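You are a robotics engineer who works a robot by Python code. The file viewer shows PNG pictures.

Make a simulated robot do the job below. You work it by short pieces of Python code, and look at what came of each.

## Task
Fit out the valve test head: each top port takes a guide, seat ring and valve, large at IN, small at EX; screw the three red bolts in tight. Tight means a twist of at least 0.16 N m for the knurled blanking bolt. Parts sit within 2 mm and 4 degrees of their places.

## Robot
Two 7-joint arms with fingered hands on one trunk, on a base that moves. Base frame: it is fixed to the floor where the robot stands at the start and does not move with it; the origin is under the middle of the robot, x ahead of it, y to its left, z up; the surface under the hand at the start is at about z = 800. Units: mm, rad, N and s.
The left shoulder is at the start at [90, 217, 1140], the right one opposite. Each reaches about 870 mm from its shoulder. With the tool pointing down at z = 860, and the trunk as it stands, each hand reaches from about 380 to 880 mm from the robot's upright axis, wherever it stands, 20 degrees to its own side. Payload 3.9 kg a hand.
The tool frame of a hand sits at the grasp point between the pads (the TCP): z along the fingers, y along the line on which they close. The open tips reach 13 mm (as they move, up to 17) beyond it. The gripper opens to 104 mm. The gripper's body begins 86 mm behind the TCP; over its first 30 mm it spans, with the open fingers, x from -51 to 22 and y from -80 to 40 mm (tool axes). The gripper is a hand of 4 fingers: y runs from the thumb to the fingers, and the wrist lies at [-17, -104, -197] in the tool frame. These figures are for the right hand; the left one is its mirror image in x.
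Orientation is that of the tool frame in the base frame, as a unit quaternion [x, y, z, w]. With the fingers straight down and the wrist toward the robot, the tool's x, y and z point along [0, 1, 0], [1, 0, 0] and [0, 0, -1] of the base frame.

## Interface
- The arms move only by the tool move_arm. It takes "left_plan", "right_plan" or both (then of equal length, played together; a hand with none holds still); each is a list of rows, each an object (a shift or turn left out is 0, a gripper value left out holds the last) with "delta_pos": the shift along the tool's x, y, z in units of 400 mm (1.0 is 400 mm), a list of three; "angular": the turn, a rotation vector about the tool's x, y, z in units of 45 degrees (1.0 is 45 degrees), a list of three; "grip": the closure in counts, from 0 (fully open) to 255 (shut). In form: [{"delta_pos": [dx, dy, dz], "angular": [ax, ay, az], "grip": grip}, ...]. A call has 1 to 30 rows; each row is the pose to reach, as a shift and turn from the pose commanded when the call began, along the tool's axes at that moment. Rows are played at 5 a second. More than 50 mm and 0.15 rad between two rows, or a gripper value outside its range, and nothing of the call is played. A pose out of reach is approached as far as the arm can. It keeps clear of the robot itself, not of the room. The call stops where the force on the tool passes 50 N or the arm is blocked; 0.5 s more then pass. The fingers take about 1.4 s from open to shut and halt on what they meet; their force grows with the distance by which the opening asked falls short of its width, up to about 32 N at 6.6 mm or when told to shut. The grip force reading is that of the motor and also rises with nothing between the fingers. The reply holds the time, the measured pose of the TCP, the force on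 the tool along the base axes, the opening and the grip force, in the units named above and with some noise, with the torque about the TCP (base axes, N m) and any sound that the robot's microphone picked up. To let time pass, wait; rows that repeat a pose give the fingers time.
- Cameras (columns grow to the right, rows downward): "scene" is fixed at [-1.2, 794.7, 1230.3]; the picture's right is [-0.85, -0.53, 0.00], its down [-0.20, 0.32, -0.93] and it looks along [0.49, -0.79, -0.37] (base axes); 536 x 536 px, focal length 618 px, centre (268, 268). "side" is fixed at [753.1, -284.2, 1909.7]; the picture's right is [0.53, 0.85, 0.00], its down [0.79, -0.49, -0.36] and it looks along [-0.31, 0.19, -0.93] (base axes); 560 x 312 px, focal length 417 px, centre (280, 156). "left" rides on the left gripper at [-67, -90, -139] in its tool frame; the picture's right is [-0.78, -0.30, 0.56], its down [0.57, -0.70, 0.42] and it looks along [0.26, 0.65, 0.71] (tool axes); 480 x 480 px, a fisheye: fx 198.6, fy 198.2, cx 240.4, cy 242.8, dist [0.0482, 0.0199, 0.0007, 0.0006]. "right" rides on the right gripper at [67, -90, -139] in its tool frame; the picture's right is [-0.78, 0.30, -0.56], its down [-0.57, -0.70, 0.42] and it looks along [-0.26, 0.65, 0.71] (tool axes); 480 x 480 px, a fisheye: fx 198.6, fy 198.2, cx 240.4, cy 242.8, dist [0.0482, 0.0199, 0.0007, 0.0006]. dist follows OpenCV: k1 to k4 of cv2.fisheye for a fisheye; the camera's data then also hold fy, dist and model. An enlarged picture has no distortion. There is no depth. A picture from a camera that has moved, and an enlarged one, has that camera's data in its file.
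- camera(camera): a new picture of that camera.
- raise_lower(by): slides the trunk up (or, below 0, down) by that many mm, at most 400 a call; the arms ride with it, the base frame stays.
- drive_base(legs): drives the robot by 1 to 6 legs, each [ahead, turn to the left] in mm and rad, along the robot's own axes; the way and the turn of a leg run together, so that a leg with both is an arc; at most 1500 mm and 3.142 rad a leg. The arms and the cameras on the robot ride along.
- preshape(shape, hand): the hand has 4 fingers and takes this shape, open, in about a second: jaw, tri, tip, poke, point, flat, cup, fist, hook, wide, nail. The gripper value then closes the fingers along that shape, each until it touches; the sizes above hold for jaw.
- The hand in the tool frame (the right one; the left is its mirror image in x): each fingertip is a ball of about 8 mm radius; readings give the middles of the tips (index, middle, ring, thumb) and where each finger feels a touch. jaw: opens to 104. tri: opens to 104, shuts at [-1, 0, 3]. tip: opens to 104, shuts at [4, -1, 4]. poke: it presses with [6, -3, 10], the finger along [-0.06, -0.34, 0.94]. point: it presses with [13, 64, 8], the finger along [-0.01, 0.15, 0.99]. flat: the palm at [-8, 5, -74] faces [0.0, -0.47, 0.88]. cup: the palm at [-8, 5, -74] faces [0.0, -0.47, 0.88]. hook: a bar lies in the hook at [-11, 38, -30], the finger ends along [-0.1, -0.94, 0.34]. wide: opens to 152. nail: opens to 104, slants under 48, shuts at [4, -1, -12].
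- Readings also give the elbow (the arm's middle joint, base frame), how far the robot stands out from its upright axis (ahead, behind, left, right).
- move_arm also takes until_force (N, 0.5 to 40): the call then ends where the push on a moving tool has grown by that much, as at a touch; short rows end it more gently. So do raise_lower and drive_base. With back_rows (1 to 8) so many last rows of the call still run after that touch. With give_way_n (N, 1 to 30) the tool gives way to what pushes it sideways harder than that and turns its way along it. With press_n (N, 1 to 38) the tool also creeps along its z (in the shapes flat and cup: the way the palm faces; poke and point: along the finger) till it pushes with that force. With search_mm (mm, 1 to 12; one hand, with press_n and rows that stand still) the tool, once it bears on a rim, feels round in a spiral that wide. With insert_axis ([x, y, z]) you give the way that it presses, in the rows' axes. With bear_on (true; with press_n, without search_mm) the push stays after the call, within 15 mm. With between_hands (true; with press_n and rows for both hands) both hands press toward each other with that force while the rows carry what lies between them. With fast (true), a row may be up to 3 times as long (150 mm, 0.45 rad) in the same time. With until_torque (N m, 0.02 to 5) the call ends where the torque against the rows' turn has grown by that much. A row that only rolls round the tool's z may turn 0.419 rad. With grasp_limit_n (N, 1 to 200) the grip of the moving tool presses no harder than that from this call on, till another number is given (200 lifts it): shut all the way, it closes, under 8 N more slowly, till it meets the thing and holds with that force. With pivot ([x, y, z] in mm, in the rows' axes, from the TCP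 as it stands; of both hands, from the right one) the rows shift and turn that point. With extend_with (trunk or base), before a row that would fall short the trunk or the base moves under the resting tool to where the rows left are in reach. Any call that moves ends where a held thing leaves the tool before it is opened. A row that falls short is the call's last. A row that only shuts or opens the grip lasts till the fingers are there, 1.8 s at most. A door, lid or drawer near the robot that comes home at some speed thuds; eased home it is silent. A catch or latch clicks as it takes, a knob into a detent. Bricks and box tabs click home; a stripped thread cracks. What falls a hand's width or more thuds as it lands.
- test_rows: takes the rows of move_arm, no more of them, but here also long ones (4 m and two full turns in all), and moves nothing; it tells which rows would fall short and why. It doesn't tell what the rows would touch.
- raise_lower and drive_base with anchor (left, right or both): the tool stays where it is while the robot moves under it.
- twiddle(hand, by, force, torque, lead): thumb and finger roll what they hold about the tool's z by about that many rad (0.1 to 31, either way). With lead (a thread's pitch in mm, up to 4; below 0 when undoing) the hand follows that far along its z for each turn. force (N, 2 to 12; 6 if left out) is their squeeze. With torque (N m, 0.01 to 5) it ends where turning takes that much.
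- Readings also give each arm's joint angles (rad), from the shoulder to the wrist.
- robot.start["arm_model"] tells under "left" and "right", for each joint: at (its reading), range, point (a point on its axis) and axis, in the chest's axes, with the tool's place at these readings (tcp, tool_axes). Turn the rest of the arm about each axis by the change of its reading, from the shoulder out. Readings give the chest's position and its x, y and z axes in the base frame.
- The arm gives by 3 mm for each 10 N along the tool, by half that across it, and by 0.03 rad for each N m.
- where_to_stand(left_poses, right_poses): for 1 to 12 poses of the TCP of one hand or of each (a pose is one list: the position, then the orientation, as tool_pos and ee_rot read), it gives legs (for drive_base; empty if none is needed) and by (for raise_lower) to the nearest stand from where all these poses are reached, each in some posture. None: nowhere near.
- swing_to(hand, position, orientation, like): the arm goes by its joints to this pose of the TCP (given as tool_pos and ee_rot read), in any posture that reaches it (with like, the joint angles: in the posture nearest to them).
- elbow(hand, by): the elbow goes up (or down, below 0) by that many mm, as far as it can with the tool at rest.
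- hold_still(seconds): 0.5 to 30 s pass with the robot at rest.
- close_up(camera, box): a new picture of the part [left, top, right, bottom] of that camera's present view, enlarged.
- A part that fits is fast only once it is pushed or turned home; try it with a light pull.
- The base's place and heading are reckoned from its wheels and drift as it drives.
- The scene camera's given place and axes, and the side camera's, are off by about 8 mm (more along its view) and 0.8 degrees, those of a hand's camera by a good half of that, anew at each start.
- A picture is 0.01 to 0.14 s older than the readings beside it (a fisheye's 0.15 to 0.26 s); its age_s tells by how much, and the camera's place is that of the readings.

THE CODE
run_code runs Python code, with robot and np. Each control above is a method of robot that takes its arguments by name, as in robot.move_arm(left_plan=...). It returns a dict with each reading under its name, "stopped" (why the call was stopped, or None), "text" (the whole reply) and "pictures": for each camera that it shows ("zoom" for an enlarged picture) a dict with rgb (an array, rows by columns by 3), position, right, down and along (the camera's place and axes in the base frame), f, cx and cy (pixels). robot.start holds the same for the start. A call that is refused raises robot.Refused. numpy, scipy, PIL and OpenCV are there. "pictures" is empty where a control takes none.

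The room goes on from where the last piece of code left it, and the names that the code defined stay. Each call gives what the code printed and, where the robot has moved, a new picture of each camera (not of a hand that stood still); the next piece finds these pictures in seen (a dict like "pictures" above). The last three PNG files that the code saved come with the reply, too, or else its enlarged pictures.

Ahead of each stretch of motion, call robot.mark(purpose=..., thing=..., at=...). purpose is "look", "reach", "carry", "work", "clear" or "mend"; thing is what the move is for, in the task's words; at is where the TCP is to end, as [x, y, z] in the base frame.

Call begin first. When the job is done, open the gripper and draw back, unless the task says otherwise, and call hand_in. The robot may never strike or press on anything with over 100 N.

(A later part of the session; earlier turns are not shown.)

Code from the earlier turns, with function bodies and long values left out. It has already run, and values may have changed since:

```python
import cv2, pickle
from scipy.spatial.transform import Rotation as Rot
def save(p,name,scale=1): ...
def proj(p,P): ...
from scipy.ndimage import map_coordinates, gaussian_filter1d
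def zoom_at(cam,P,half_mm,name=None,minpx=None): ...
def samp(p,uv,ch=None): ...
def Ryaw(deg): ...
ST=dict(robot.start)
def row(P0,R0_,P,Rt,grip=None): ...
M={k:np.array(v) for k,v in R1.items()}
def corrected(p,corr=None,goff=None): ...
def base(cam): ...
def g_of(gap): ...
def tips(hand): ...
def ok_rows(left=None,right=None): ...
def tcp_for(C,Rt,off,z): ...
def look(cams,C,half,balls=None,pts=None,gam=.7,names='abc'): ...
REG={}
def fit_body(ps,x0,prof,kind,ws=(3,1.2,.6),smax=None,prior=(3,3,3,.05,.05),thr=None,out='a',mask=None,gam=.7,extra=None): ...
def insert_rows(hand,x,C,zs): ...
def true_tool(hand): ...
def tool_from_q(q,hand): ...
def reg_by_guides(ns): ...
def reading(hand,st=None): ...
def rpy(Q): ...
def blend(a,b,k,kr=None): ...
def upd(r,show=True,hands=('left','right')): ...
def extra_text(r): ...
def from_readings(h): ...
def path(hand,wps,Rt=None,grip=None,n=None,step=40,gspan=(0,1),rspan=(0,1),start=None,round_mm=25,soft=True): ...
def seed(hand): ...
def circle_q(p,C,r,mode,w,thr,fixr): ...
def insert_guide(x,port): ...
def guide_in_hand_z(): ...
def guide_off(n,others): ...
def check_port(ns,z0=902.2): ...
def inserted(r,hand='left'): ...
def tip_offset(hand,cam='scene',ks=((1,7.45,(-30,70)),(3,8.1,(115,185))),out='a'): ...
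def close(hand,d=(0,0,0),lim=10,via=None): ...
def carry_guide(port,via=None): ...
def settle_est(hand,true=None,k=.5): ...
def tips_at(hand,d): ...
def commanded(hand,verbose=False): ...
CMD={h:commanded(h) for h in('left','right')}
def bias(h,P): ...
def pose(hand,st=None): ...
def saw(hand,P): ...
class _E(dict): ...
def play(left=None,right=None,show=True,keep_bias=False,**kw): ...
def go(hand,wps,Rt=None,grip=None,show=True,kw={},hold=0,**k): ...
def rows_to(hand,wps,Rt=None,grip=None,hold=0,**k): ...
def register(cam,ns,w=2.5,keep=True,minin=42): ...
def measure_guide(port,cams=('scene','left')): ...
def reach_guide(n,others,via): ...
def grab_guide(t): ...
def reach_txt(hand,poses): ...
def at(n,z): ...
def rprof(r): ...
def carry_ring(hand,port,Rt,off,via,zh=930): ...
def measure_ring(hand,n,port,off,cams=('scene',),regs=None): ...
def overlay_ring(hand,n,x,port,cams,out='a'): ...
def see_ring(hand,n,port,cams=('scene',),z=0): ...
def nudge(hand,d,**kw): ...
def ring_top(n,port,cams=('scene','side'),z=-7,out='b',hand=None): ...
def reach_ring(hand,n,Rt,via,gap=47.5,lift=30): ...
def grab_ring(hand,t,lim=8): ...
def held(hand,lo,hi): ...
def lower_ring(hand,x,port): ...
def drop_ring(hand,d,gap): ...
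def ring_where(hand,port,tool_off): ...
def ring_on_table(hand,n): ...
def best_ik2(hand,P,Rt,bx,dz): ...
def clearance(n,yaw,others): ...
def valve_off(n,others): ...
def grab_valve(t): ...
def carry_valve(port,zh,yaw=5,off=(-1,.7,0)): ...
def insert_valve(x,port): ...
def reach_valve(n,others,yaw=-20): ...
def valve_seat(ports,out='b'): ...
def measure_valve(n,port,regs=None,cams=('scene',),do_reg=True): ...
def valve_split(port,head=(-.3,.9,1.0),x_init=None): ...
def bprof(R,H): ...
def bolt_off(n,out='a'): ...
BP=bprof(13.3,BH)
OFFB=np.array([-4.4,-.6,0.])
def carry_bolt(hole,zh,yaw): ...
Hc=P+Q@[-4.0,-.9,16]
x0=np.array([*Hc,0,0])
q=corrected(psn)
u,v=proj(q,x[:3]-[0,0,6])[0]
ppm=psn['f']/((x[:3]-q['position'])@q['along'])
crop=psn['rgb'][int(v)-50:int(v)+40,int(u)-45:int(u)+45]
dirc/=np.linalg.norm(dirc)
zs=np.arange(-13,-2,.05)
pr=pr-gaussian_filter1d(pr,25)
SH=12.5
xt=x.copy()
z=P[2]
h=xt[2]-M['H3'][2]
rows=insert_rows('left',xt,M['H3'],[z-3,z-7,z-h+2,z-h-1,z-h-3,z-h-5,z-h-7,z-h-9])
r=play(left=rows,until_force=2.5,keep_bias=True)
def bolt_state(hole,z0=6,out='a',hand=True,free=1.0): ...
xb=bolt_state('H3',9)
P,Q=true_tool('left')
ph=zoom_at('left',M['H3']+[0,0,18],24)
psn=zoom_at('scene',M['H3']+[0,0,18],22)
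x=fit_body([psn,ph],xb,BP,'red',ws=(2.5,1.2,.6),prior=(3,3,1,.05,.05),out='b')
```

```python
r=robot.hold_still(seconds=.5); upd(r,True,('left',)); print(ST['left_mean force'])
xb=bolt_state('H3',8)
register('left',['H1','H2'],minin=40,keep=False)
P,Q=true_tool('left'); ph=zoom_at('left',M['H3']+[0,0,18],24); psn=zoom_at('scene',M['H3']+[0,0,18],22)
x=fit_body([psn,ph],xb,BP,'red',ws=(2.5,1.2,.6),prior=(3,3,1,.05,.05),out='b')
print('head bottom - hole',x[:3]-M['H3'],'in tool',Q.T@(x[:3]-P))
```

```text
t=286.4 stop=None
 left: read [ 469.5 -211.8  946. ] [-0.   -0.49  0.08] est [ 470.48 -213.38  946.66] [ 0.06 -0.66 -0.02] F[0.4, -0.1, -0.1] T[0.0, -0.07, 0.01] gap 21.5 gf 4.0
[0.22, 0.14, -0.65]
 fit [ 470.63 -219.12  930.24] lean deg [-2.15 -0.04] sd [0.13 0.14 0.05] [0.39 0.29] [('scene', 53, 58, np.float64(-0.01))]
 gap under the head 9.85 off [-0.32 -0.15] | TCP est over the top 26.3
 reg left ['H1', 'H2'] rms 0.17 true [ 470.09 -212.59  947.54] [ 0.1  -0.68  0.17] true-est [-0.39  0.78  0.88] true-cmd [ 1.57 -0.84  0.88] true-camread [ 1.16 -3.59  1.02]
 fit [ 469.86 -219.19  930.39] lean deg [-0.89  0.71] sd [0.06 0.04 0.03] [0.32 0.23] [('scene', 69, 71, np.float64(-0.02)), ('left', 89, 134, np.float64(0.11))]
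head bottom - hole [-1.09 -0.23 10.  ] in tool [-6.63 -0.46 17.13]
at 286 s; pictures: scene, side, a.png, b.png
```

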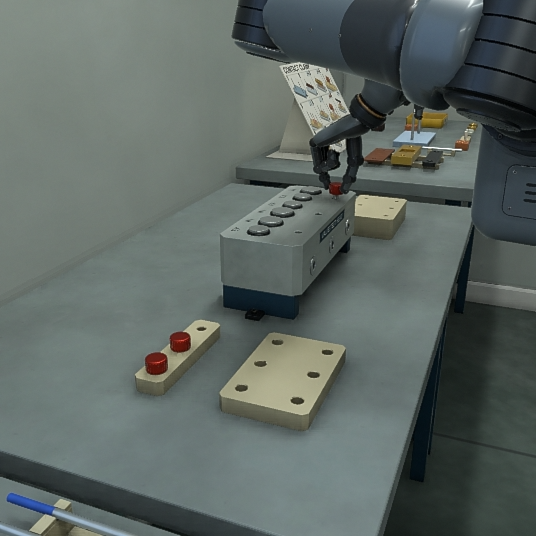

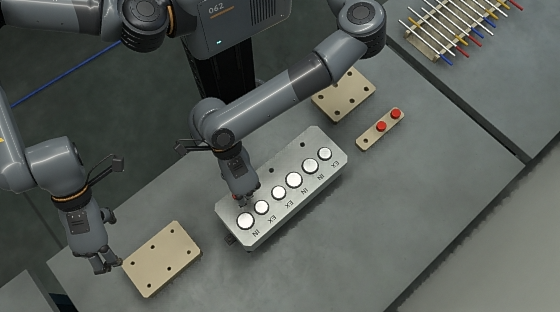

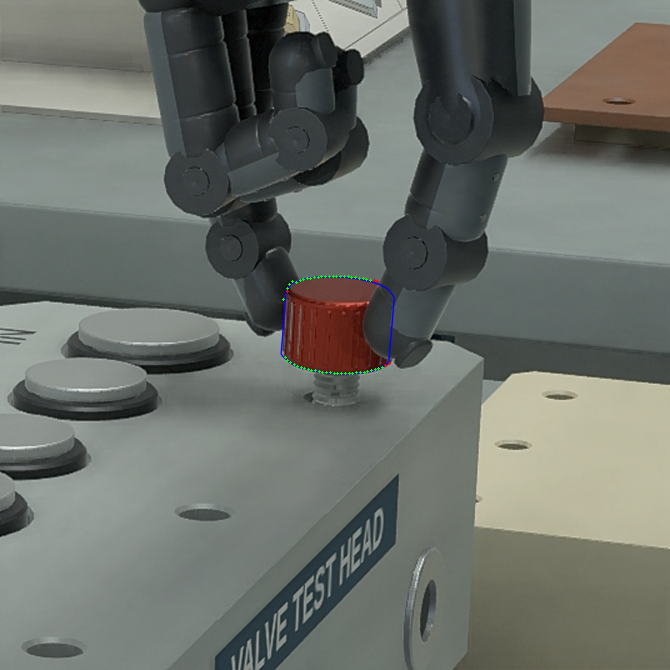

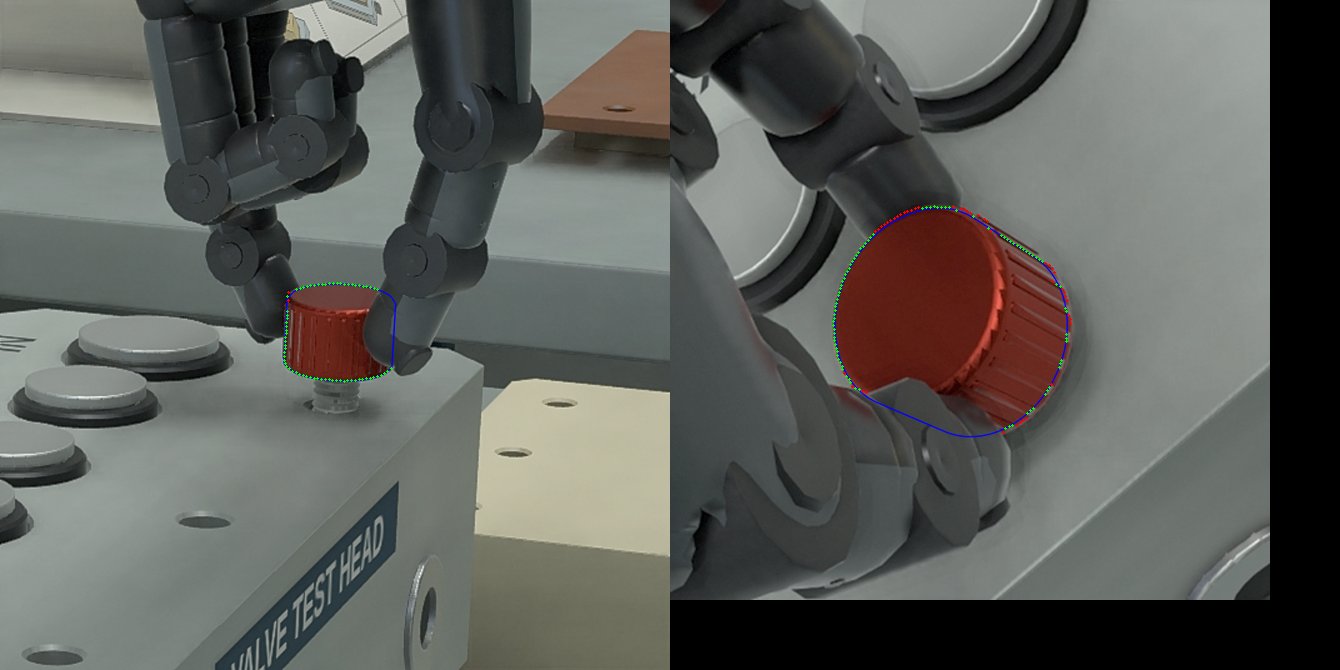

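```python
robot.mark(purpose='work',thing='red bolt',at=[471.5,-214.6,937.])
C0,Q0=CMD['left']; d=np.array([1.3,-1.9,-2.2])
rows=[row(C0,Q0,C0+d*u,Q0,255) for u in(.6,1,1,1)]
r=play(left=rows,press_n=2,keep_bias=True); print(ST['left_fingertips'],ST.get('left_touch'),ST.get('left_mean force'))
xb=bolt_state('H3',8)
register('left',['H1','H2'],minin=40,keep=False)
P,Q=true_tool('left'); ph=zoom_at('left',M['H3']+[0,0,18],24); psn=zoom_at('scene',M['H3']+[0,0,18],22)
x=fit_body([psn,ph],xb,BP,'red',ws=(2.5,1.2,.6),prior=(3,3,1,.05,.05),out='b')
print('head bottom - hole',x[:3]-M['H3'],'in tool',Q.T@(x[:3]-P))
```

```text
(commanded pose read back) [ 470.42 -213.56  942.48]
t=287.7 stop=None
 left: read [ 469.5 -212.5  942.2] [-0.   -0.49  0.08] est [ 471.99 -214.39  943.37] [ 0.06 -0.66  0.01] F[0.3, 1.4, 2.6] T[-0.01, 0.01, -0.01] gap 21.0 gf 10.1
[[-7.4, 16.4, 4.3], [10.7, -2.1, -57.2], [30.5, -4.4, -64.5], [1.3, -18.4, 3.0]] [[-7.1, 11.9, 3.6], None, None, [-2.1, -14.0, 3.1]] [-0.31, 1.82, 2.32]
 fit [ 470.85 -219.01  927.66] lean deg [-0.15 -0.27] sd [0.09 0.14 0.05] [0.31 0.24] [('scene', 69, 70, np.float64(-0.01))]
 gap under the head 7.28 off [-0.1  -0.05] | TCP est over the top 23.0
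 reg left ['H1', 'H2'] rms 0.17 true [ 471.8  -213.44  944.39] [ 0.11 -0.7   0.18] true-est [-0.19  0.95  1.03] true-cmd [1.37 0.11 1.91] true-camread [ 0.93 -1.99  1.81]
 fit [ 471.2  -219.65  927.55] lean deg [-0.09  0.06] sd [0.05 0.04 0.03] [0.29 0.22] [('scene', 70, 71, np.float64(-0.04)), ('left', 93, 130, np.float64(0.09))]
head bottom - hole [ 0.25 -0.68  7.17] in tool [-6.23 -0.82 16.82]
at 288 s; pictures: scene, left, side, a.png, b.png
```

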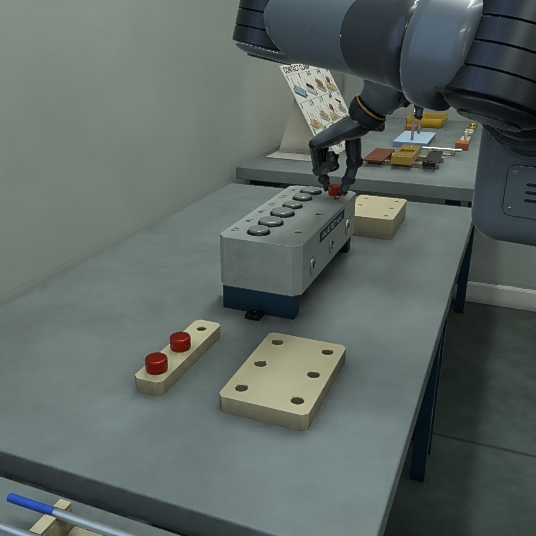

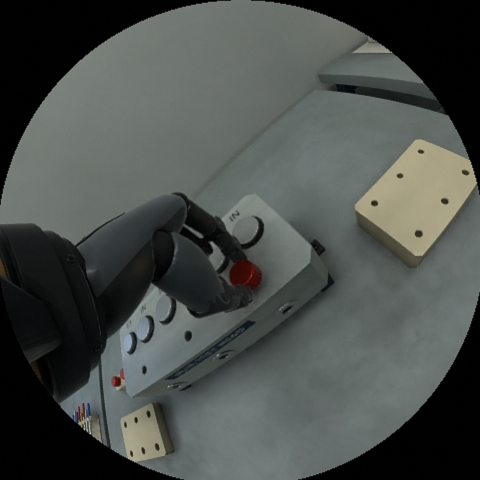

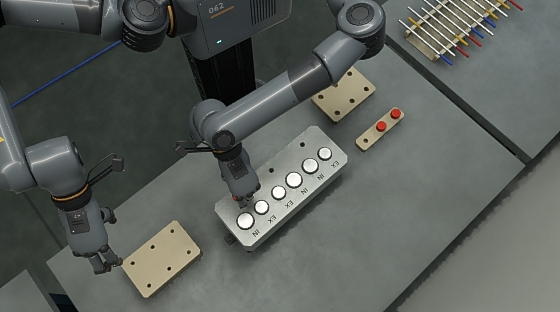

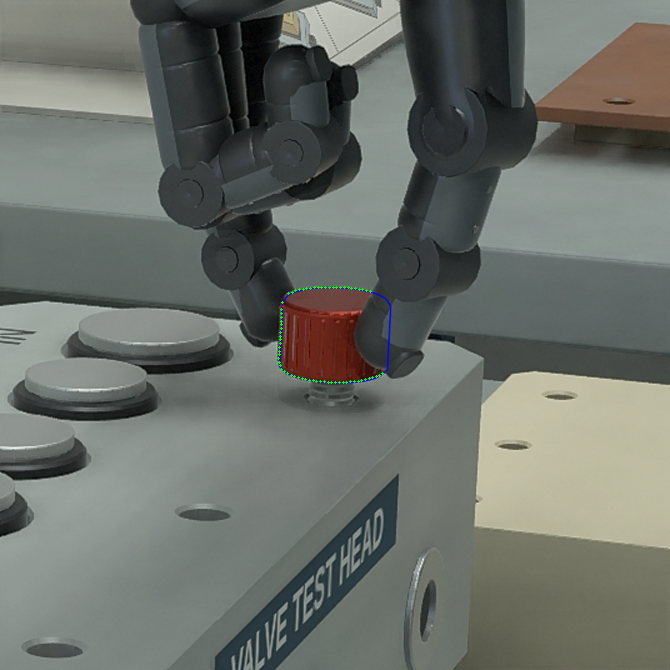

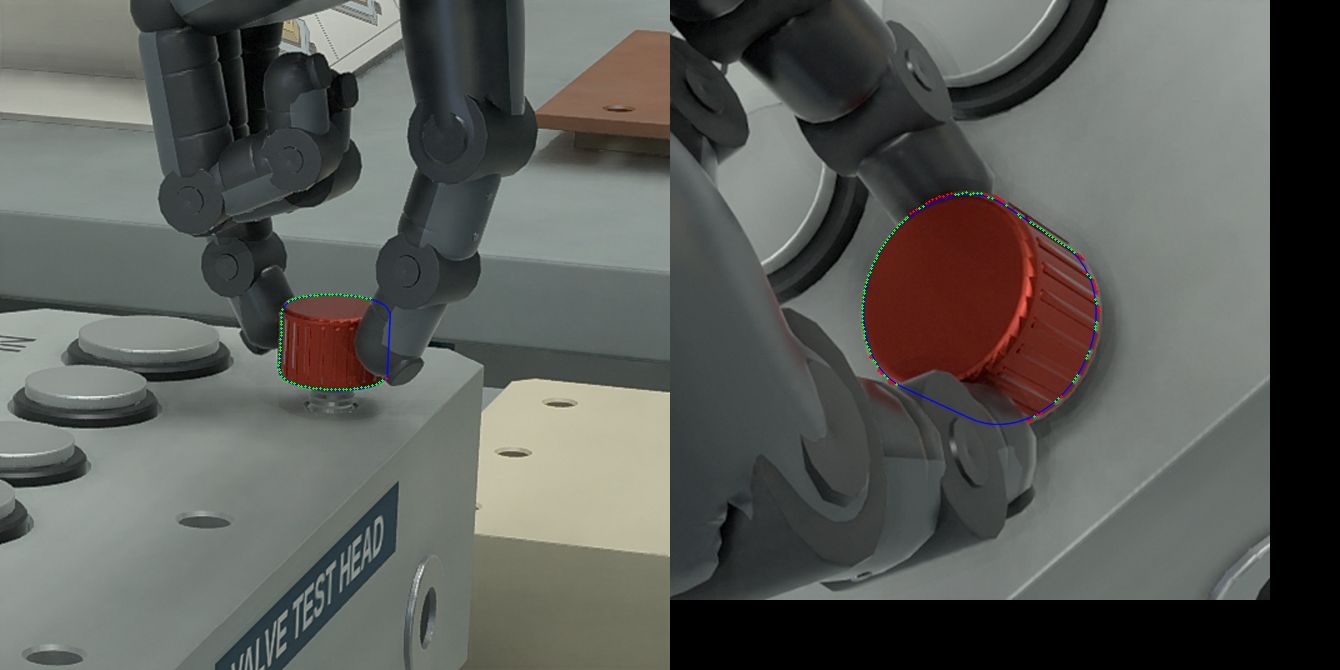

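```python
def tw(by,**k):
    r=robot.twiddle(hand='left',by=by,**k); upd(r,False); REG.clear(); CMD['left']=commanded('left'); upd(r,True,('left',))
    print([l for l in r['text'].split('\n') if not l.startswith(('left_','right_','clock','trunk','robot','stands','chest'))]); print(ST['left_fingertips'],ST.get('left_touch')); return r
r=tw(9,lead=1.75,torque=.1)
xb=bolt_state('H3',5)
```

```text
t=353.6 stop=None
 left: read [ 467.8 -217.6  938.7] [  2.04  -1.05 -35.61] est [ 469.68 -218.75  941.92] [  1.76  -1.08 -35.75] F[0.0, 0.1, -1.1] T[0.0, 0.02, 0.0] gap 27.6 gf 0.2
['fingers rolled: 9.006', 'strokes: 9']
[[-9.0, 20.9, 4.0], [10.8, -2.8, -45.1], [30.1, -7.0, -53.8], [0.7, -22.7, 3.3]] [[-7.1, 11.9, 3.6], None, None, [-2.1, -14.0, 3.1]]
 fit [ 470.86 -219.    925.17] lean deg [0.25 0.61] sd [0.11 0.14 0.06] [0.41 0.33] [('scene', 46, 50, np.float64(-0.01))]
 gap under the head 4.79 off [-0.09 -0.04] | TCP est over the top 21.5
at 354 s; pictures: scene, left, side, a.png
```

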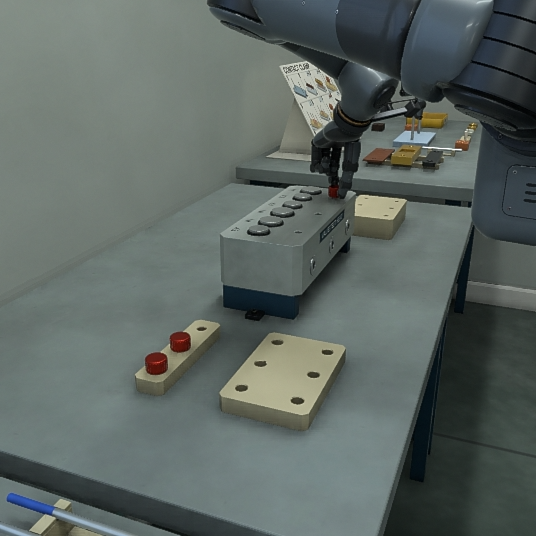

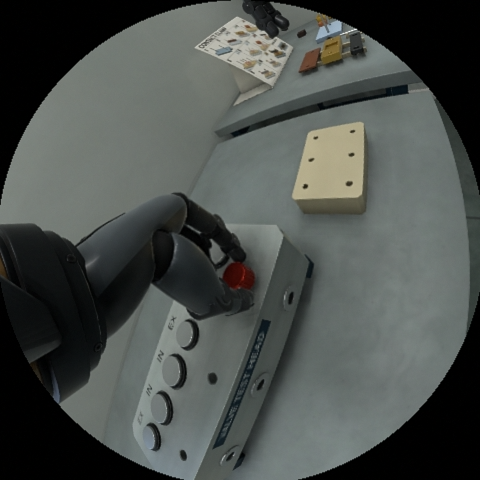

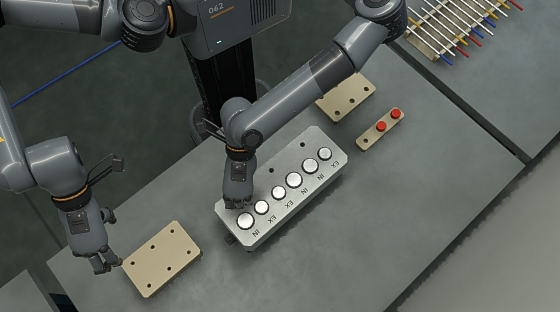

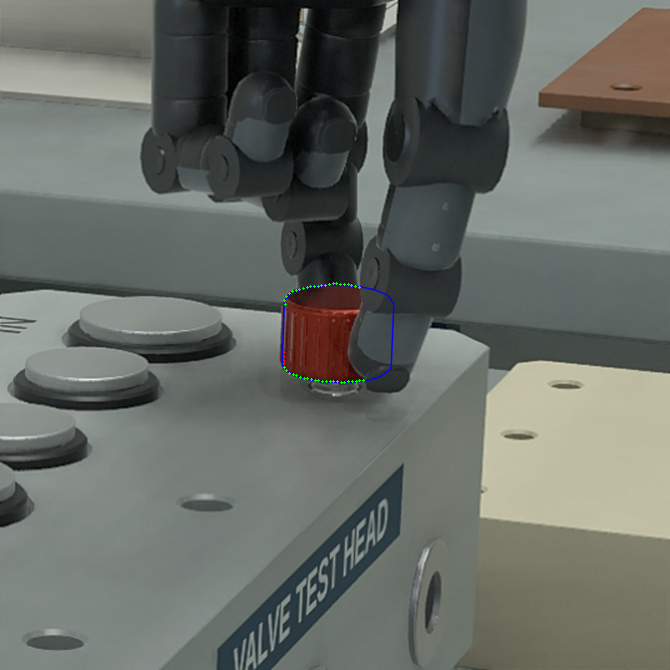

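```python
print(r['text'])
print(rpy(CMD['left'][1]),CMD['left'][1][:,2])
print([ (j['range']) for j in robot.start['arm_model']['left']['joints']] if 'joints' in robot.start['arm_model']['left'] else robot.start['arm_model']['left'])
```

```text
clock: 353.6
left_tool_pos: [467.8, -217.6, 938.7]
left_ee_rot: [0.889, 0.457, 0.02, 0.0]
left_ft_force: [0.0, 0.1, -1.1]
left_mean force: [-0.39, -0.38, 0.21]
left_wrist_torque: [0.0, 0.02, 0.0]
left_finger_gap: 27.6
left_finger_force: 0.2
left_shape: tip
left_fingertips: [[-9.0, 20.9, 4.0], [10.8, -2.8, -45.1], [30.1, -7.0, -53.8], [0.7, -22.7, 3.3]]
left_joint angles: [1.817, 0.323, -1.56, 1.546, -1.962, 0.972, -1.965]
left_elbow: [392.2, 172.2, 1256.3]
right_tool_pos: [450.9, -490.4, 1047.7]
right_ee_rot: [0.828, 0.56, 0.001, 0.0]
right_ft_force: [-0.1, -0.4, 0.1]
right_mean force: [0.0, -0.09, -0.09]
right_wrist_torque: [0.02, -0.04, -0.02]
right_finger_gap: 72.1
right_finger_force: 0.0
right_shape: tri
right_fingertips: [[11.9, 42.1, 4.0], [-11.7, 43.2, 4.1], [-30.1, -6.5, -53.7], [0.0, -43.7, 3.1]]
right_joint angles: [1.286, 2.351, -1.442, 1.998, -1.431, 0.812, -2.752]
right_elbow: [7.0, -467.0, 1297.2]
trunk travel left (down, up): [-624.0, 316.0]
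robot x, y, heading: [22.1, -1.9, -0.002]
stands out: [501.0, 235.0, 286.0, 572.0]
chest position: [20.5, 0.2, 1170.4]
chest axes: [[1.0, 0.0002, -0.0001], [-0.0002, 1.0, 0.0002], [0.0001, -0.0002, 1.0]]
fingers rolled: 9.006
strokes: 9
[  1.76  -1.08 -35.75] [ 0.03  0.01 -1.  ]
{'at': [1.45107, 1.29277, -0.63443, 1.89054, -1.70082, 1.75493, -2.25933], 'range': [[-1.15192, 2.96706], [-0.40143, 2.56563], [-2.56563, 2.56563], [0.03491, 2.51327], [-2.86234, 2.86234], [-2.00713, 2.00713], [-3.00197, 3.00197]], 'point': [[69.8, 153.5, 0.1], [90.2, 217.7, 17.4], [137.2, 288.8, 33.4], [264.6, 438.9, 89.2], [327.8, 374.4, 157.1], [379.9, 159.4, 249.6], [413.1, 159.4, 205.7]], 'axis': [[0.0001, -0.9553, -0.2955], [0.1193, -0.2934, 0.9485], [-0.5424, -0.8195, -0.1853], [0.5992, -0.2227, -0.769], [-0.3887, 0.7589, -0.5225], [0.6164, 0.6357, 0.4647], [-0.6021, 0.0001, 0.7984]], 'slides': [False, False, False, False, False, False, False], 'tcp': [484.5, 142.6, 53.1], 'tool_axes': [[-0.0003, 1.0, -0.0003], [1.0, 0.0003, 0.0003], [0.0003, -0.0003, -1.0]]}
at 354 s; pictures: none, as the robot has not moved
```

```python
r=tw(15,lead=1.75)
xb=bolt_state('H3',1)
```

```text
t=417.2 stop=None
 left: read [ 468.  -220.   935.8] [  2.32  -0.68 -46.43] est [ 469.24 -219.39  938.02] [  2.3   -0.83 -46.4 ] F[-0.7, -0.5, 0.3] T[-0.01, -0.01, -0.02] gap 31.4 gf 0.0
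['fingers rolled: 7.33', 'strokes: 7']
[[-9.2, 22.3, 4.5], [11.3, -3.0, -46.1], [30.1, -7.0, -53.8], [0.4, -25.7, 2.5]] [[-7.1, 11.9, 3.6], None, None, [-2.1, -14.0, 3.1]]
 fit [ 470.7  -219.08  923.18] lean deg [-0.62  0.05] sd [0.1  0.14 0.06] [0.43 0.32] [('scene', 52, 54, np.float64(-0.02))]
 gap under the head 2.8 off [-0.25 -0.12] | TCP est over the top 17.6
at 417 s; pictures: scene, left, side, a.png
```

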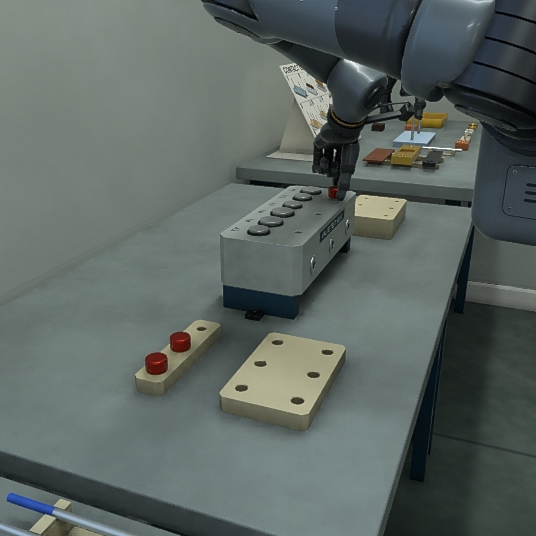

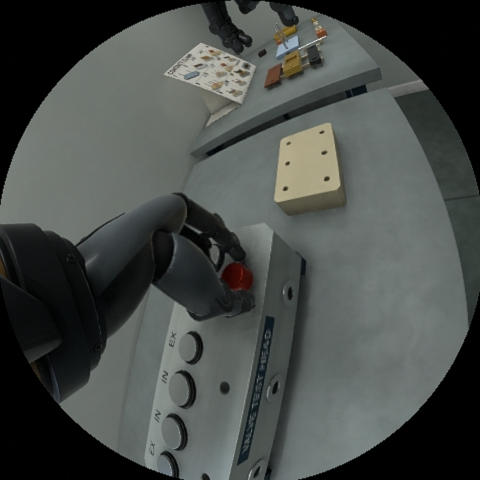

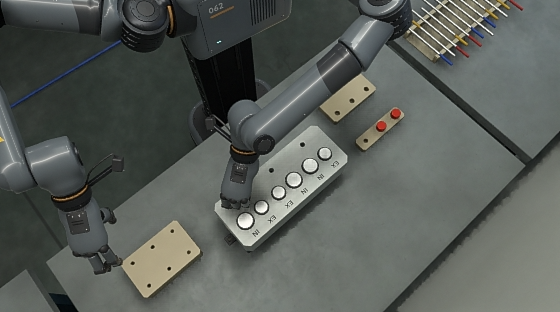

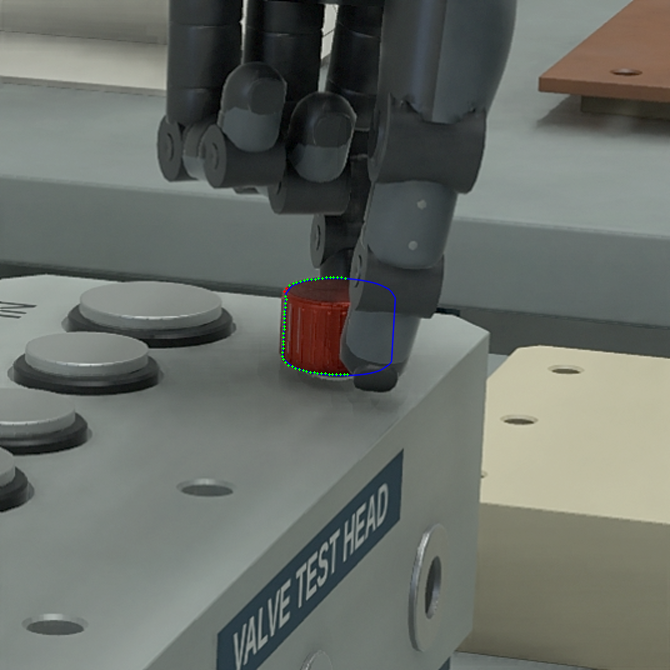

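```python
register('left',['H1','H2','T2','T3','T4'],minin=36,keep=False)
P,Q=true_tool('left'); ph=zoom_at('left',M['H3']+[0,0,12],24); psn=zoom_at('scene',M['H3']+[0,0,12],22)
x=fit_body([psn,ph],xb,BP,'red',ws=(2.5,1.2,.6),prior=(3,3,1,.002,.002),out='b')
print('head bottom - hole',x[:3]-M['H3'],'in tool',Q.T@(x[:3]-P))
T=P+np.array(ST['left_fingertips'])@Q.T; print('ball centres over the top',T[[0,3],2]-920.4)
print(tip_offset('left',ks=((3,8.1,(90,200)),),out='a'), tips('left')[[0,3],2]-920.4)
```

```text
reg left ['H2', 'T2'] rms 0.21 true [ 469.36 -220.74  937.97] [  2.27  -0.88 -46.42] true-est [ 0.13 -1.36 -0.05] true-cmd [ 1.5  -1.24  1.86] true-camread [ 0.45 -1.73  1.92]
 fit [ 472.33 -219.99  922.85] lean deg [-0.66 -0.05] sd [0.05 0.03 0.05] [0.11 0.1 ] [('scene', 43, 49, np.float64(-0.2)), ('left', 87, 113, np.float64(0.02))]
head bottom - hole [ 1.38 -1.02  2.46] in tool [ 2.07  1.26 15.23]
ball centres over the top [13.05 14.69]
  tip 3 right,down [-1.25 -2.15] 0.16
[-1.25 -2.15] [13.03 14.71]
at 417 s; pictures: b.png, a.png
```

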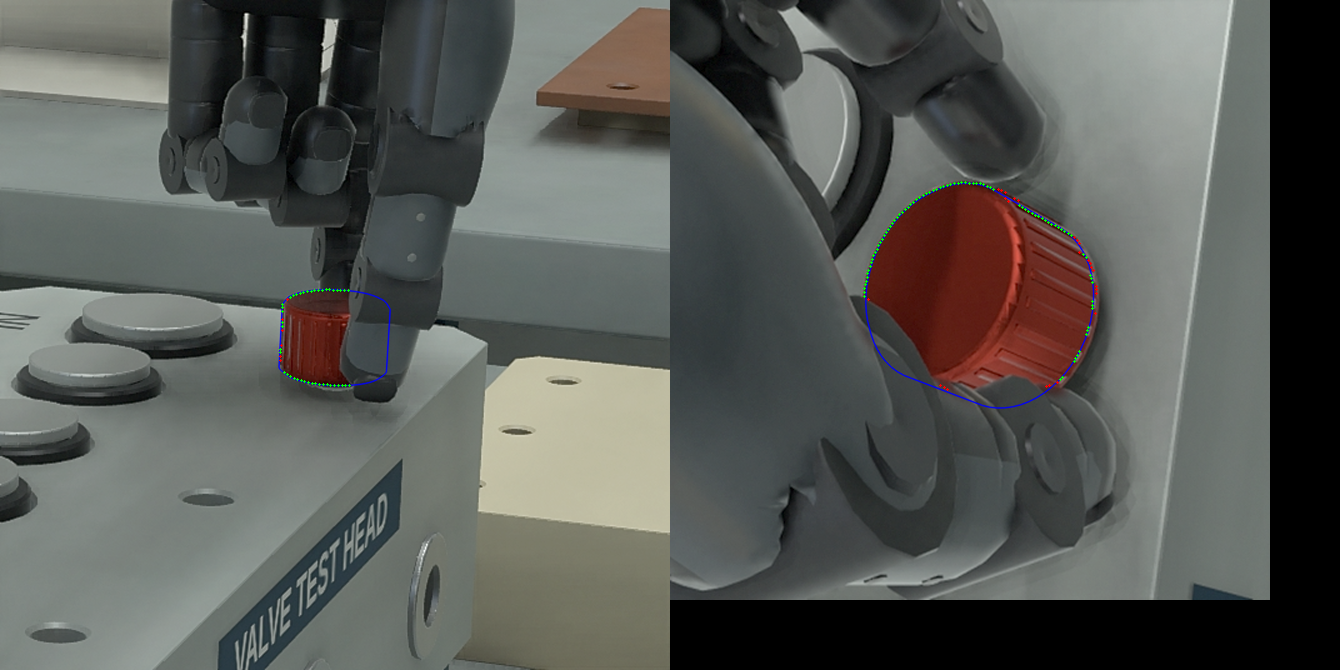

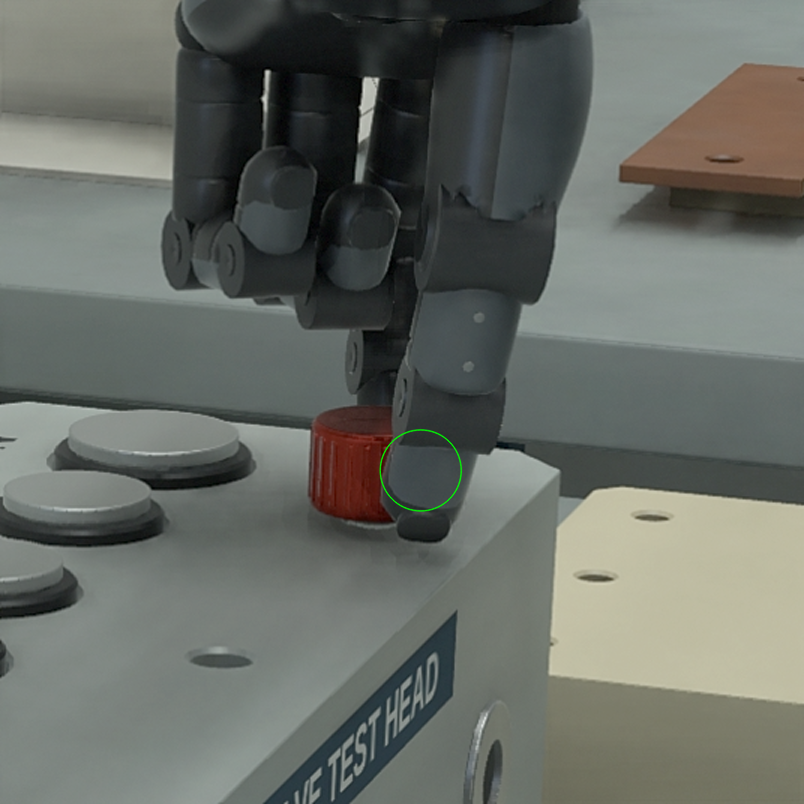

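```python
PITCH=1.75; GRIPH=16.0
def bolt_pose(hole,yaw,gap,b):
    Rt=Ryaw(yaw); return tcp_for(M[hole],Rt,OFFB,M[hole][2]+gap+GRIPH)-b, Rt
def sweep(a0,a1,step=.24):
    L=abs(np.radians(a1-a0)); n=max(0,int(np.ceil(L/step-2.0))); w=np.array([.35,.75]+[1.]*n+[.65,.25])
    return a0+(a1-a0)*np.cumsum(w)/w.sum(), np.cumsum(w)/w.sum()
def back_rows(hole,y1,gap,b,start=None,y0=None,step=.27):
    """open fingers swing back to yaw y1; any offset or tilt is taken out on the way"""
    C0,Q0=CMD['left']; Ps,Qs=(C0,Q0) if start is None else start
    y0=rpy(Qs)[2] if y0 is None else y0
    Pi,Qi=bolt_pose(hole,y0,gap,b); dP=Ps-Pi; dR=Rot.from_matrix(Qs@Qi.T).as_rotvec(); rows=[]
    for y,u in zip(*sweep(y0,y1,step)):
        P,Q=bolt_pose(hole,y,gap,b); k=max(0,1-u*3)
        rows.append(row(C0,Q0,P+dP*k,Rot.from_rotvec(dR*k).as_matrix()@Q,g_of(37)))
    return rows
def turn_rows(hole,y0,y1,gap,b,step=.2):
    C0,Q0=CMD['left']
    return [row(C0,Q0,*bolt_pose(hole,y,max(0,gap-(y0-y)/360*PITCH),b),255) for y in sweep(y0,y1,step)[0]]
bL=np.array([1.5,-1.0,1.3])
for y0,y1 in((25,-65),(30,-65),(35,-68),(45,-68)):
    rows=back_rows('H3',y0,2.8,bL)+turn_rows('H3',y0,y1,2.8,bL)
    try: print(y0,y1,len(rows),robot.test_rows(left_plan=rows)['text'][:260])
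    except robot.Refused as e: print(e)
```

```text
25 -65 17 every row is in reach
left fingertips at the last pose, as now bent (base frame): [[475.0, -240.0, 934.0], [482.0, -208.0, 984.0], [498.0, -198.0, 992.0], [463.0, -194.0, 935.0]]
30 -65 18 every row is in reach
left fingertips at the last pose, as now bent (base frame): [[475.0, -240.0, 933.0], [482.0, -208.0, 983.0], [498.0, -198.0, 991.0], [463.0, -194.0, 934.0]]
35 -68 19 every row is in reach
left fingertips at the last pose, as now bent (base frame): [[474.0, -241.0, 933.0], [483.0, -209.0, 983.0], [499.0, -199.0, 991.0], [465.0, -194.0, 934.0]]
45 -68 20 every row is in reach
left fingertips at the last pose, as now bent (base frame): [[474.0, -241.0, 933.0], [483.0, -209.0, 983.0], [499.0, -199.0, 991.0], [465.0, -194.0, 934.0]]
at 417 s; pictures: scene, side
```

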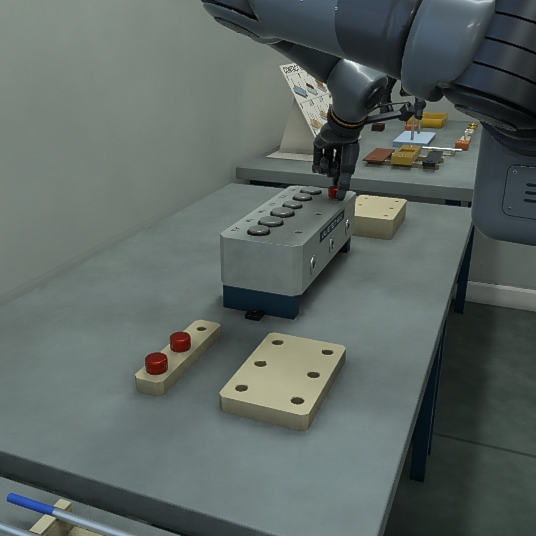

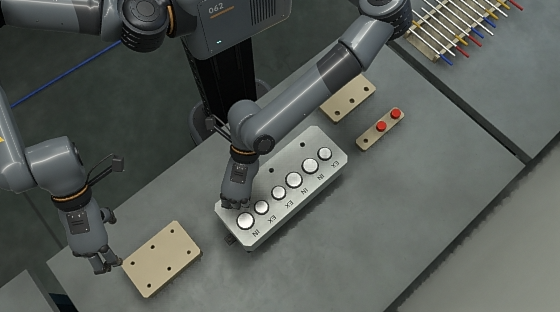

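```python
robot.mark(purpose='work',thing='red bolt',at=bolt_pose('H3',-40,0,0)[0].tolist())
rows=back_rows('H3',28,2.8,bL); rows+=[rows[-1]]
try:
    r=play(left=rows,keep_bias=True)
except robot.Refused as e:
    print('refused',e)
else:
    register('left',['H1','H2','T2','T3','T4','T6'],minin=36,keep=False)
    def bolt_in_tool(hole,gap,out='b'):
        P,Q=true_tool('left'); ph=zoom_at('left',M[hole]+[0,0,gap+10],24)
        x=fit_body([ph],np.array([*(M[hole]+[0,0,gap]),0,0]),BP,'red',ws=(3,1.2,.6),prior=(4,4,.02,.001,.001),out=out)
        t=Q.T@(x[:3]-P); print(' bolt in tool',t,'seen-map',x[:2]-M[hole][:2]); return t
    bolt_in_tool('H3',2.8); xb=bolt_state('H3',2.8)
```

```text
refused row 2 steps farther than a row can; nothing moved
at 417 s; pictures: scene, side
```

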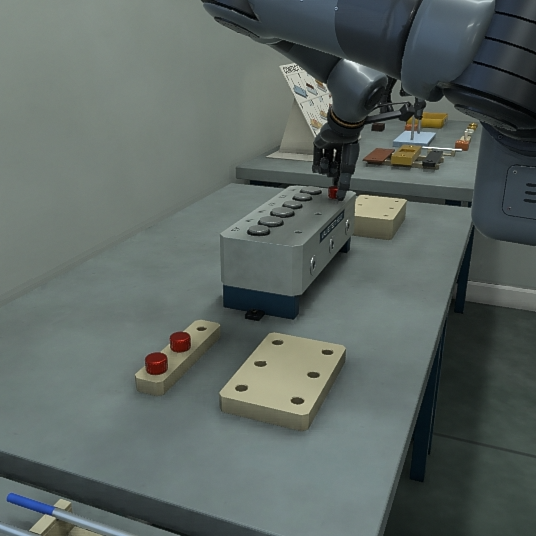

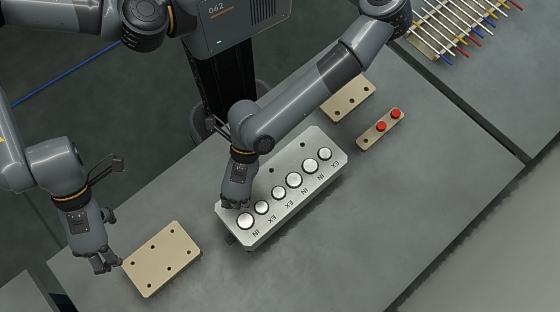

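```python
def bolt_in_tool(hole,gap,out='b'):
    P,Q=true_tool('left'); ph=zoom_at('left',M[hole]+[0,0,gap+10],24)
    x=fit_body([ph],np.array([*(M[hole]+[0,0,gap]),0,0]),BP,'red',ws=(3,1.2,.6),prior=(4,4,.02,.001,.001),out=out)
    t=Q.T@(x[:3]-P); print(' bolt in tool',t,'seen-map',x[:2]-M[hole][:2]); return t
rows=back_rows('H3',28,2.8,bL,step=.14); rows+=[rows[-1]]
r=play(left=rows,keep_bias=True)
register('left',['H1','H2','T2','T3','T4','T6'],minin=36,keep=False)
bolt_in_tool('H3',2.8); xb=bolt_state('H3',2.8)
```

```text
t=419.9 stop=None
 left: read [ 470.  -214.6  937.7] [-0.06  0.1  27.99] est [ 469.41 -215.04  939.75] [ 0.  0. 28.] F[0.0, 0.0, 0.9] T[-0.02, -0.02, -0.02] gap 36.1 gf 0.1
 reg left [] rms None true [ 469.41 -215.04  939.75] [-0.  0. 28.] true-est [0. 0. 0.] true-cmd [ 1.5  -1.24  1.86] true-camread [-0.6  -1.19 -0.63]
 fit [ 470.76 -218.89  923.2 ] lean deg [-0.03  0.01] sd [0.02 0.03 0.02] [0.06 0.06] [('left', 94, 167, np.float64(0.1))]
 bolt in tool [-4.03 -0.62 16.56] seen-map [-0.19  0.07]
 fit [ 470.68 -219.09  923.2 ] lean deg [0.16 0.1 ] sd [0.08 0.14 0.05] [0.28 0.22] [('scene', 89, 93, np.float64(-0.0))]
 gap under the head 2.81 off [-0.27 -0.12] | TCP est over the top 19.4
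at 420 s; pictures: scene, left, side, b.png, a.png
```

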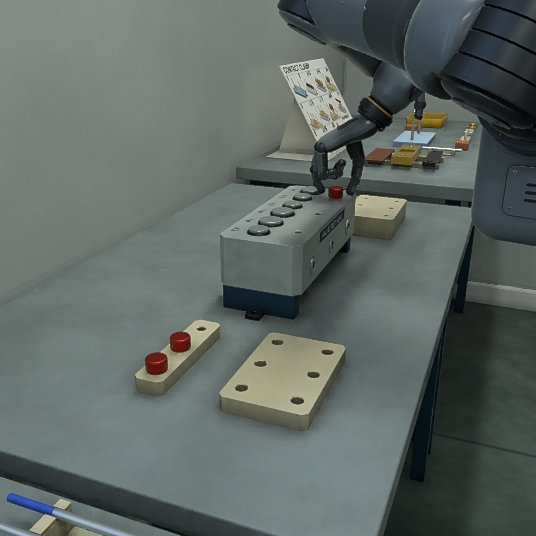

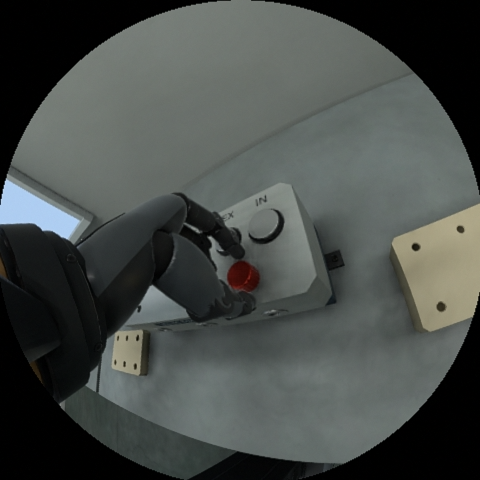

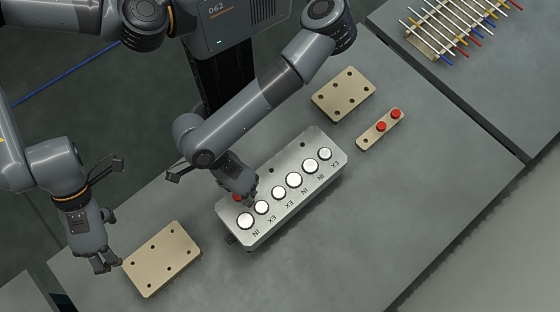

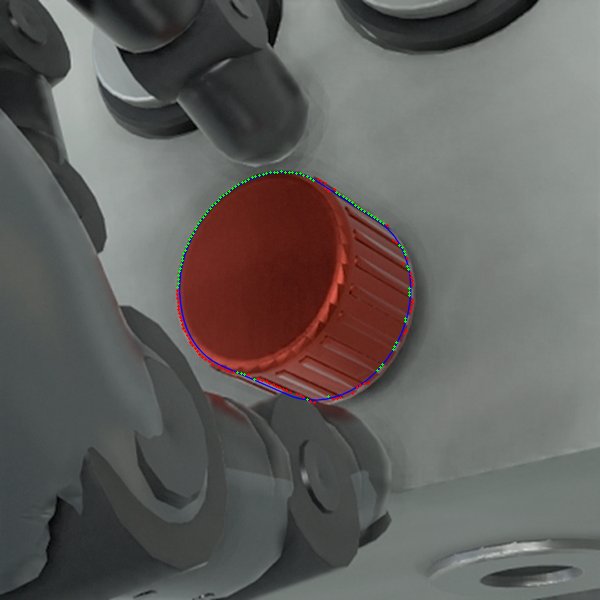

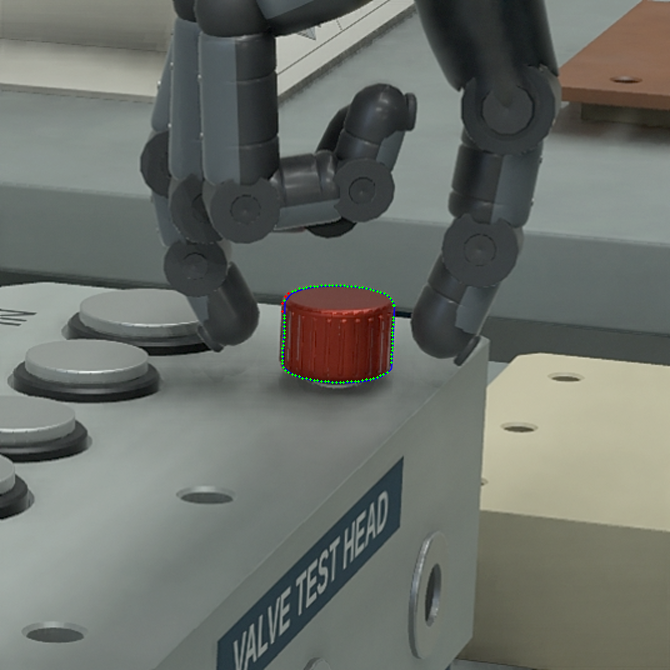

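```python
GAP=2.8
C0,Q0=CMD['left']
for st in(.2,.14):
    rows=[row(C0,Q0,C0,Q0,255)]+turn_rows('H3',28,-62,GAP,bL,st)
    try:
        r=play(left=rows,keep_bias=True,grasp_limit_n=10,until_torque=.12); print('step',st,len(rows)); break
    except robot.Refused as e: print('refused',st,e)
print(ST['left_fingertips'],ST.get('left_touch'))
xb=bolt_state('H3',2.5); seed('left'); bolt_in_tool('H3',2.4)
```

```text
t=423.3 stop=None
 left: read [ 473.8 -217.9  938.7] [  0.19  -0.17 -62.23] est [ 475.12 -217.67  939.31] [  0.   0. -62.] F[-0.9, -2.9, 1.4] T[-0.01, 0.0, 0.06] gap 20.5 gf 9.2
step 0.2 11
[[-8.2, 16.6, 3.6], [11.2, -2.3, -56.6], [29.6, -4.3, -64.6], [-0.4, -19.9, 2.6]] [[-6.8, 13.1, 4.4], None, None, [-2.3, -12.8, 2.8]]
 fit [ 470.64 -219.11  922.68] lean deg [0.99 0.06] sd [0.11 0.14 0.09] [0.52 0.45] [('scene', 36, 40, np.float64(0.01))]
 gap under the head 2.29 off [-0.31 -0.14] | TCP est over the top 18.9
 fit [ 471.57 -219.35  922.8 ] lean deg [0.01 0.  ] sd [0.03 0.03 0.02] [0.06 0.06] [('left', 87, 128, np.float64(0.08))]
 bolt in tool [-3.92 -0.18 16.52] seen-map [ 0.62 -0.39]
at 423 s; pictures: scene, left, side, a.png, b.png
```

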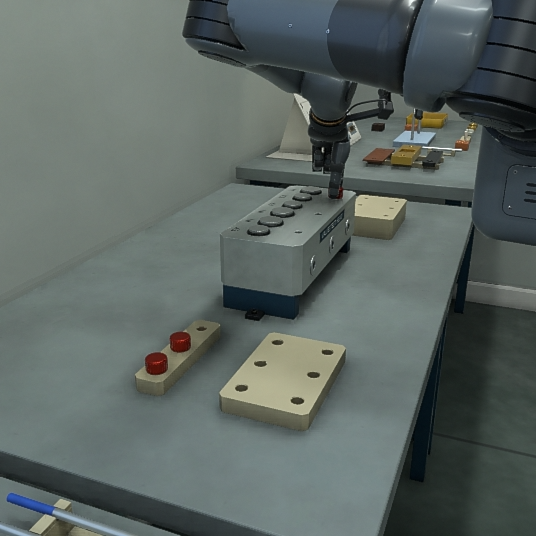

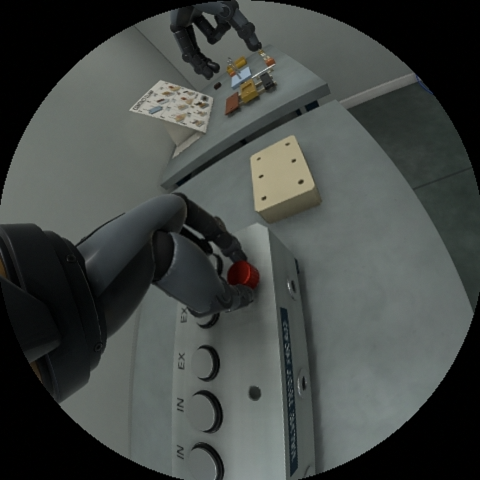

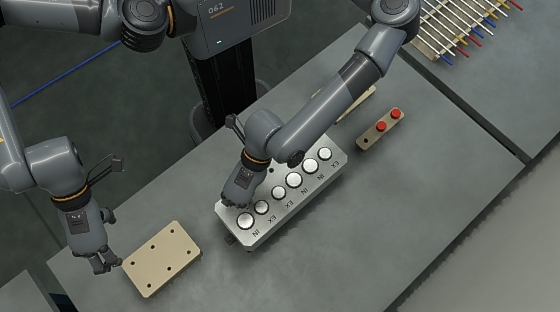

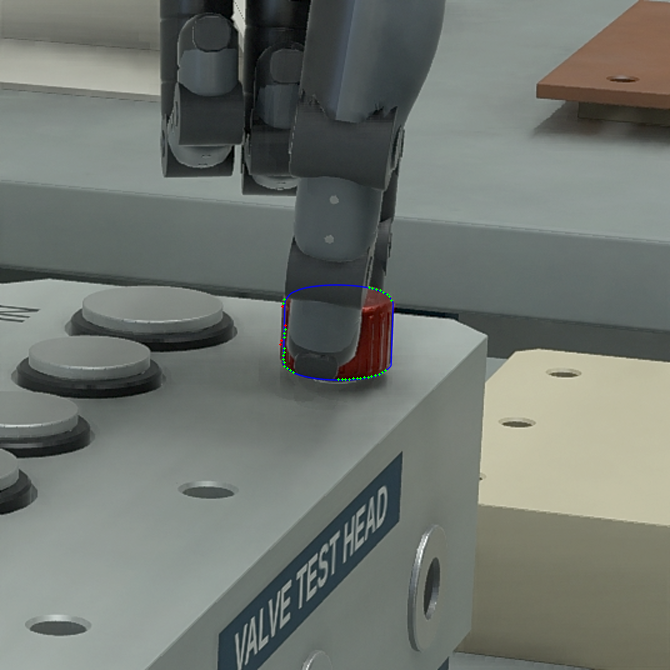

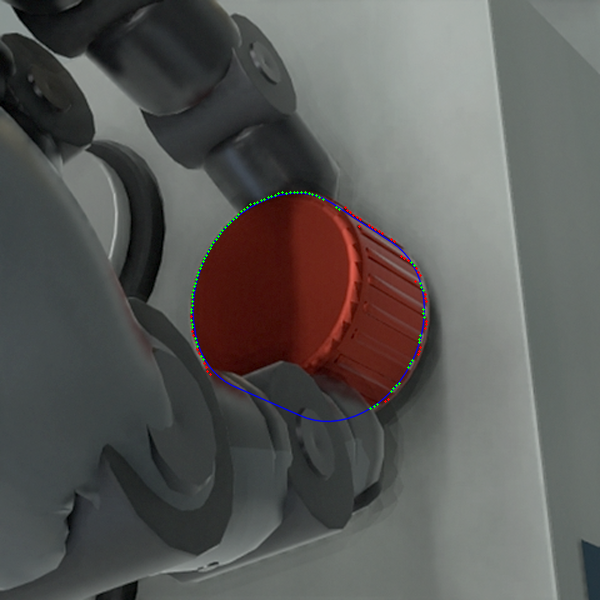

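```python
def stroke(hole,gap,b,y0=28,y1=-62,lim=10,tq=.12,step=.2,show=True):
    C0,Q0=CMD['left']
    rows=[row(C0,Q0,C0,Q0,g_of(36))]+back_rows(hole,y0,gap,b)
    for x in rows[1:]: x['grip']=rows[0]['grip']
    rows+=[dict(rows[-1],grip=255.)]+turn_rows(hole,y0,y1,gap,b,step)
    ok_rows(left=rows)
    r=play(left=rows,keep_bias=True,grasp_limit_n=lim,until_torque=tq,show=False)
    if show: print(f"t={ST['clock']} yaw {rpy(CMD['left'][1])[2]:.1f} F{ST['left_ft_force']} T{ST['left_wrist_torque']} gap {ST['left_finger_gap']} gf {ST['left_finger_force']}",r['stopped'])
    return r
GAP=2.35
for i in range(4):
    r=stroke('H3',GAP,bL); GAP=max(0,GAP-PITCH/4)
    if r['stopped']: break
xb=bolt_state('H3',GAP); print(GAP); seed('left'); bolt_in_tool('H3',GAP)
```

```text
t=429.3 yaw -62.0 F[0.6, -2.1, -0.3] T[0.01, -0.02, 0.05] gap 20.8 gf 9.4 None
t=435.6 yaw -62.0 F[-0.1, -1.1, 0.6] T[-0.03, 0.0, 0.02] gap 19.2 gf 10.4 None
t=442.0 yaw -62.0 F[-0.3, -1.3, -0.2] T[-0.03, 0.0, 0.05] gap 22.8 gf 9.9 None
t=448.0 yaw -62.0 F[-0.9, -3.3, 0.7] T[-0.01, -0.01, 0.06] gap 22.9 gf 10.5 None
 fit [ 471.17 -218.86  921.14] lean deg [-0.41  0.63] sd [0.09 0.14 0.1 ] [0.42 0.56] [('scene', 58, 60, np.float64(0.01))]
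 gap under the head 0.75 off [0.22 0.11] | TCP est over the top 17.2
0.6000000000000001
 fit [ 472.19 -219.91  920.99] lean deg [-0.01 -0.03] sd [0.03 0.03 0.02] [0.06 0.06] [('left', 77, 122, np.float64(0.06))]
 bolt in tool [-3.63  0.61 16.56] seen-map [ 1.24 -0.95]
at 448 s; pictures: scene, side, a.png, b.png
```

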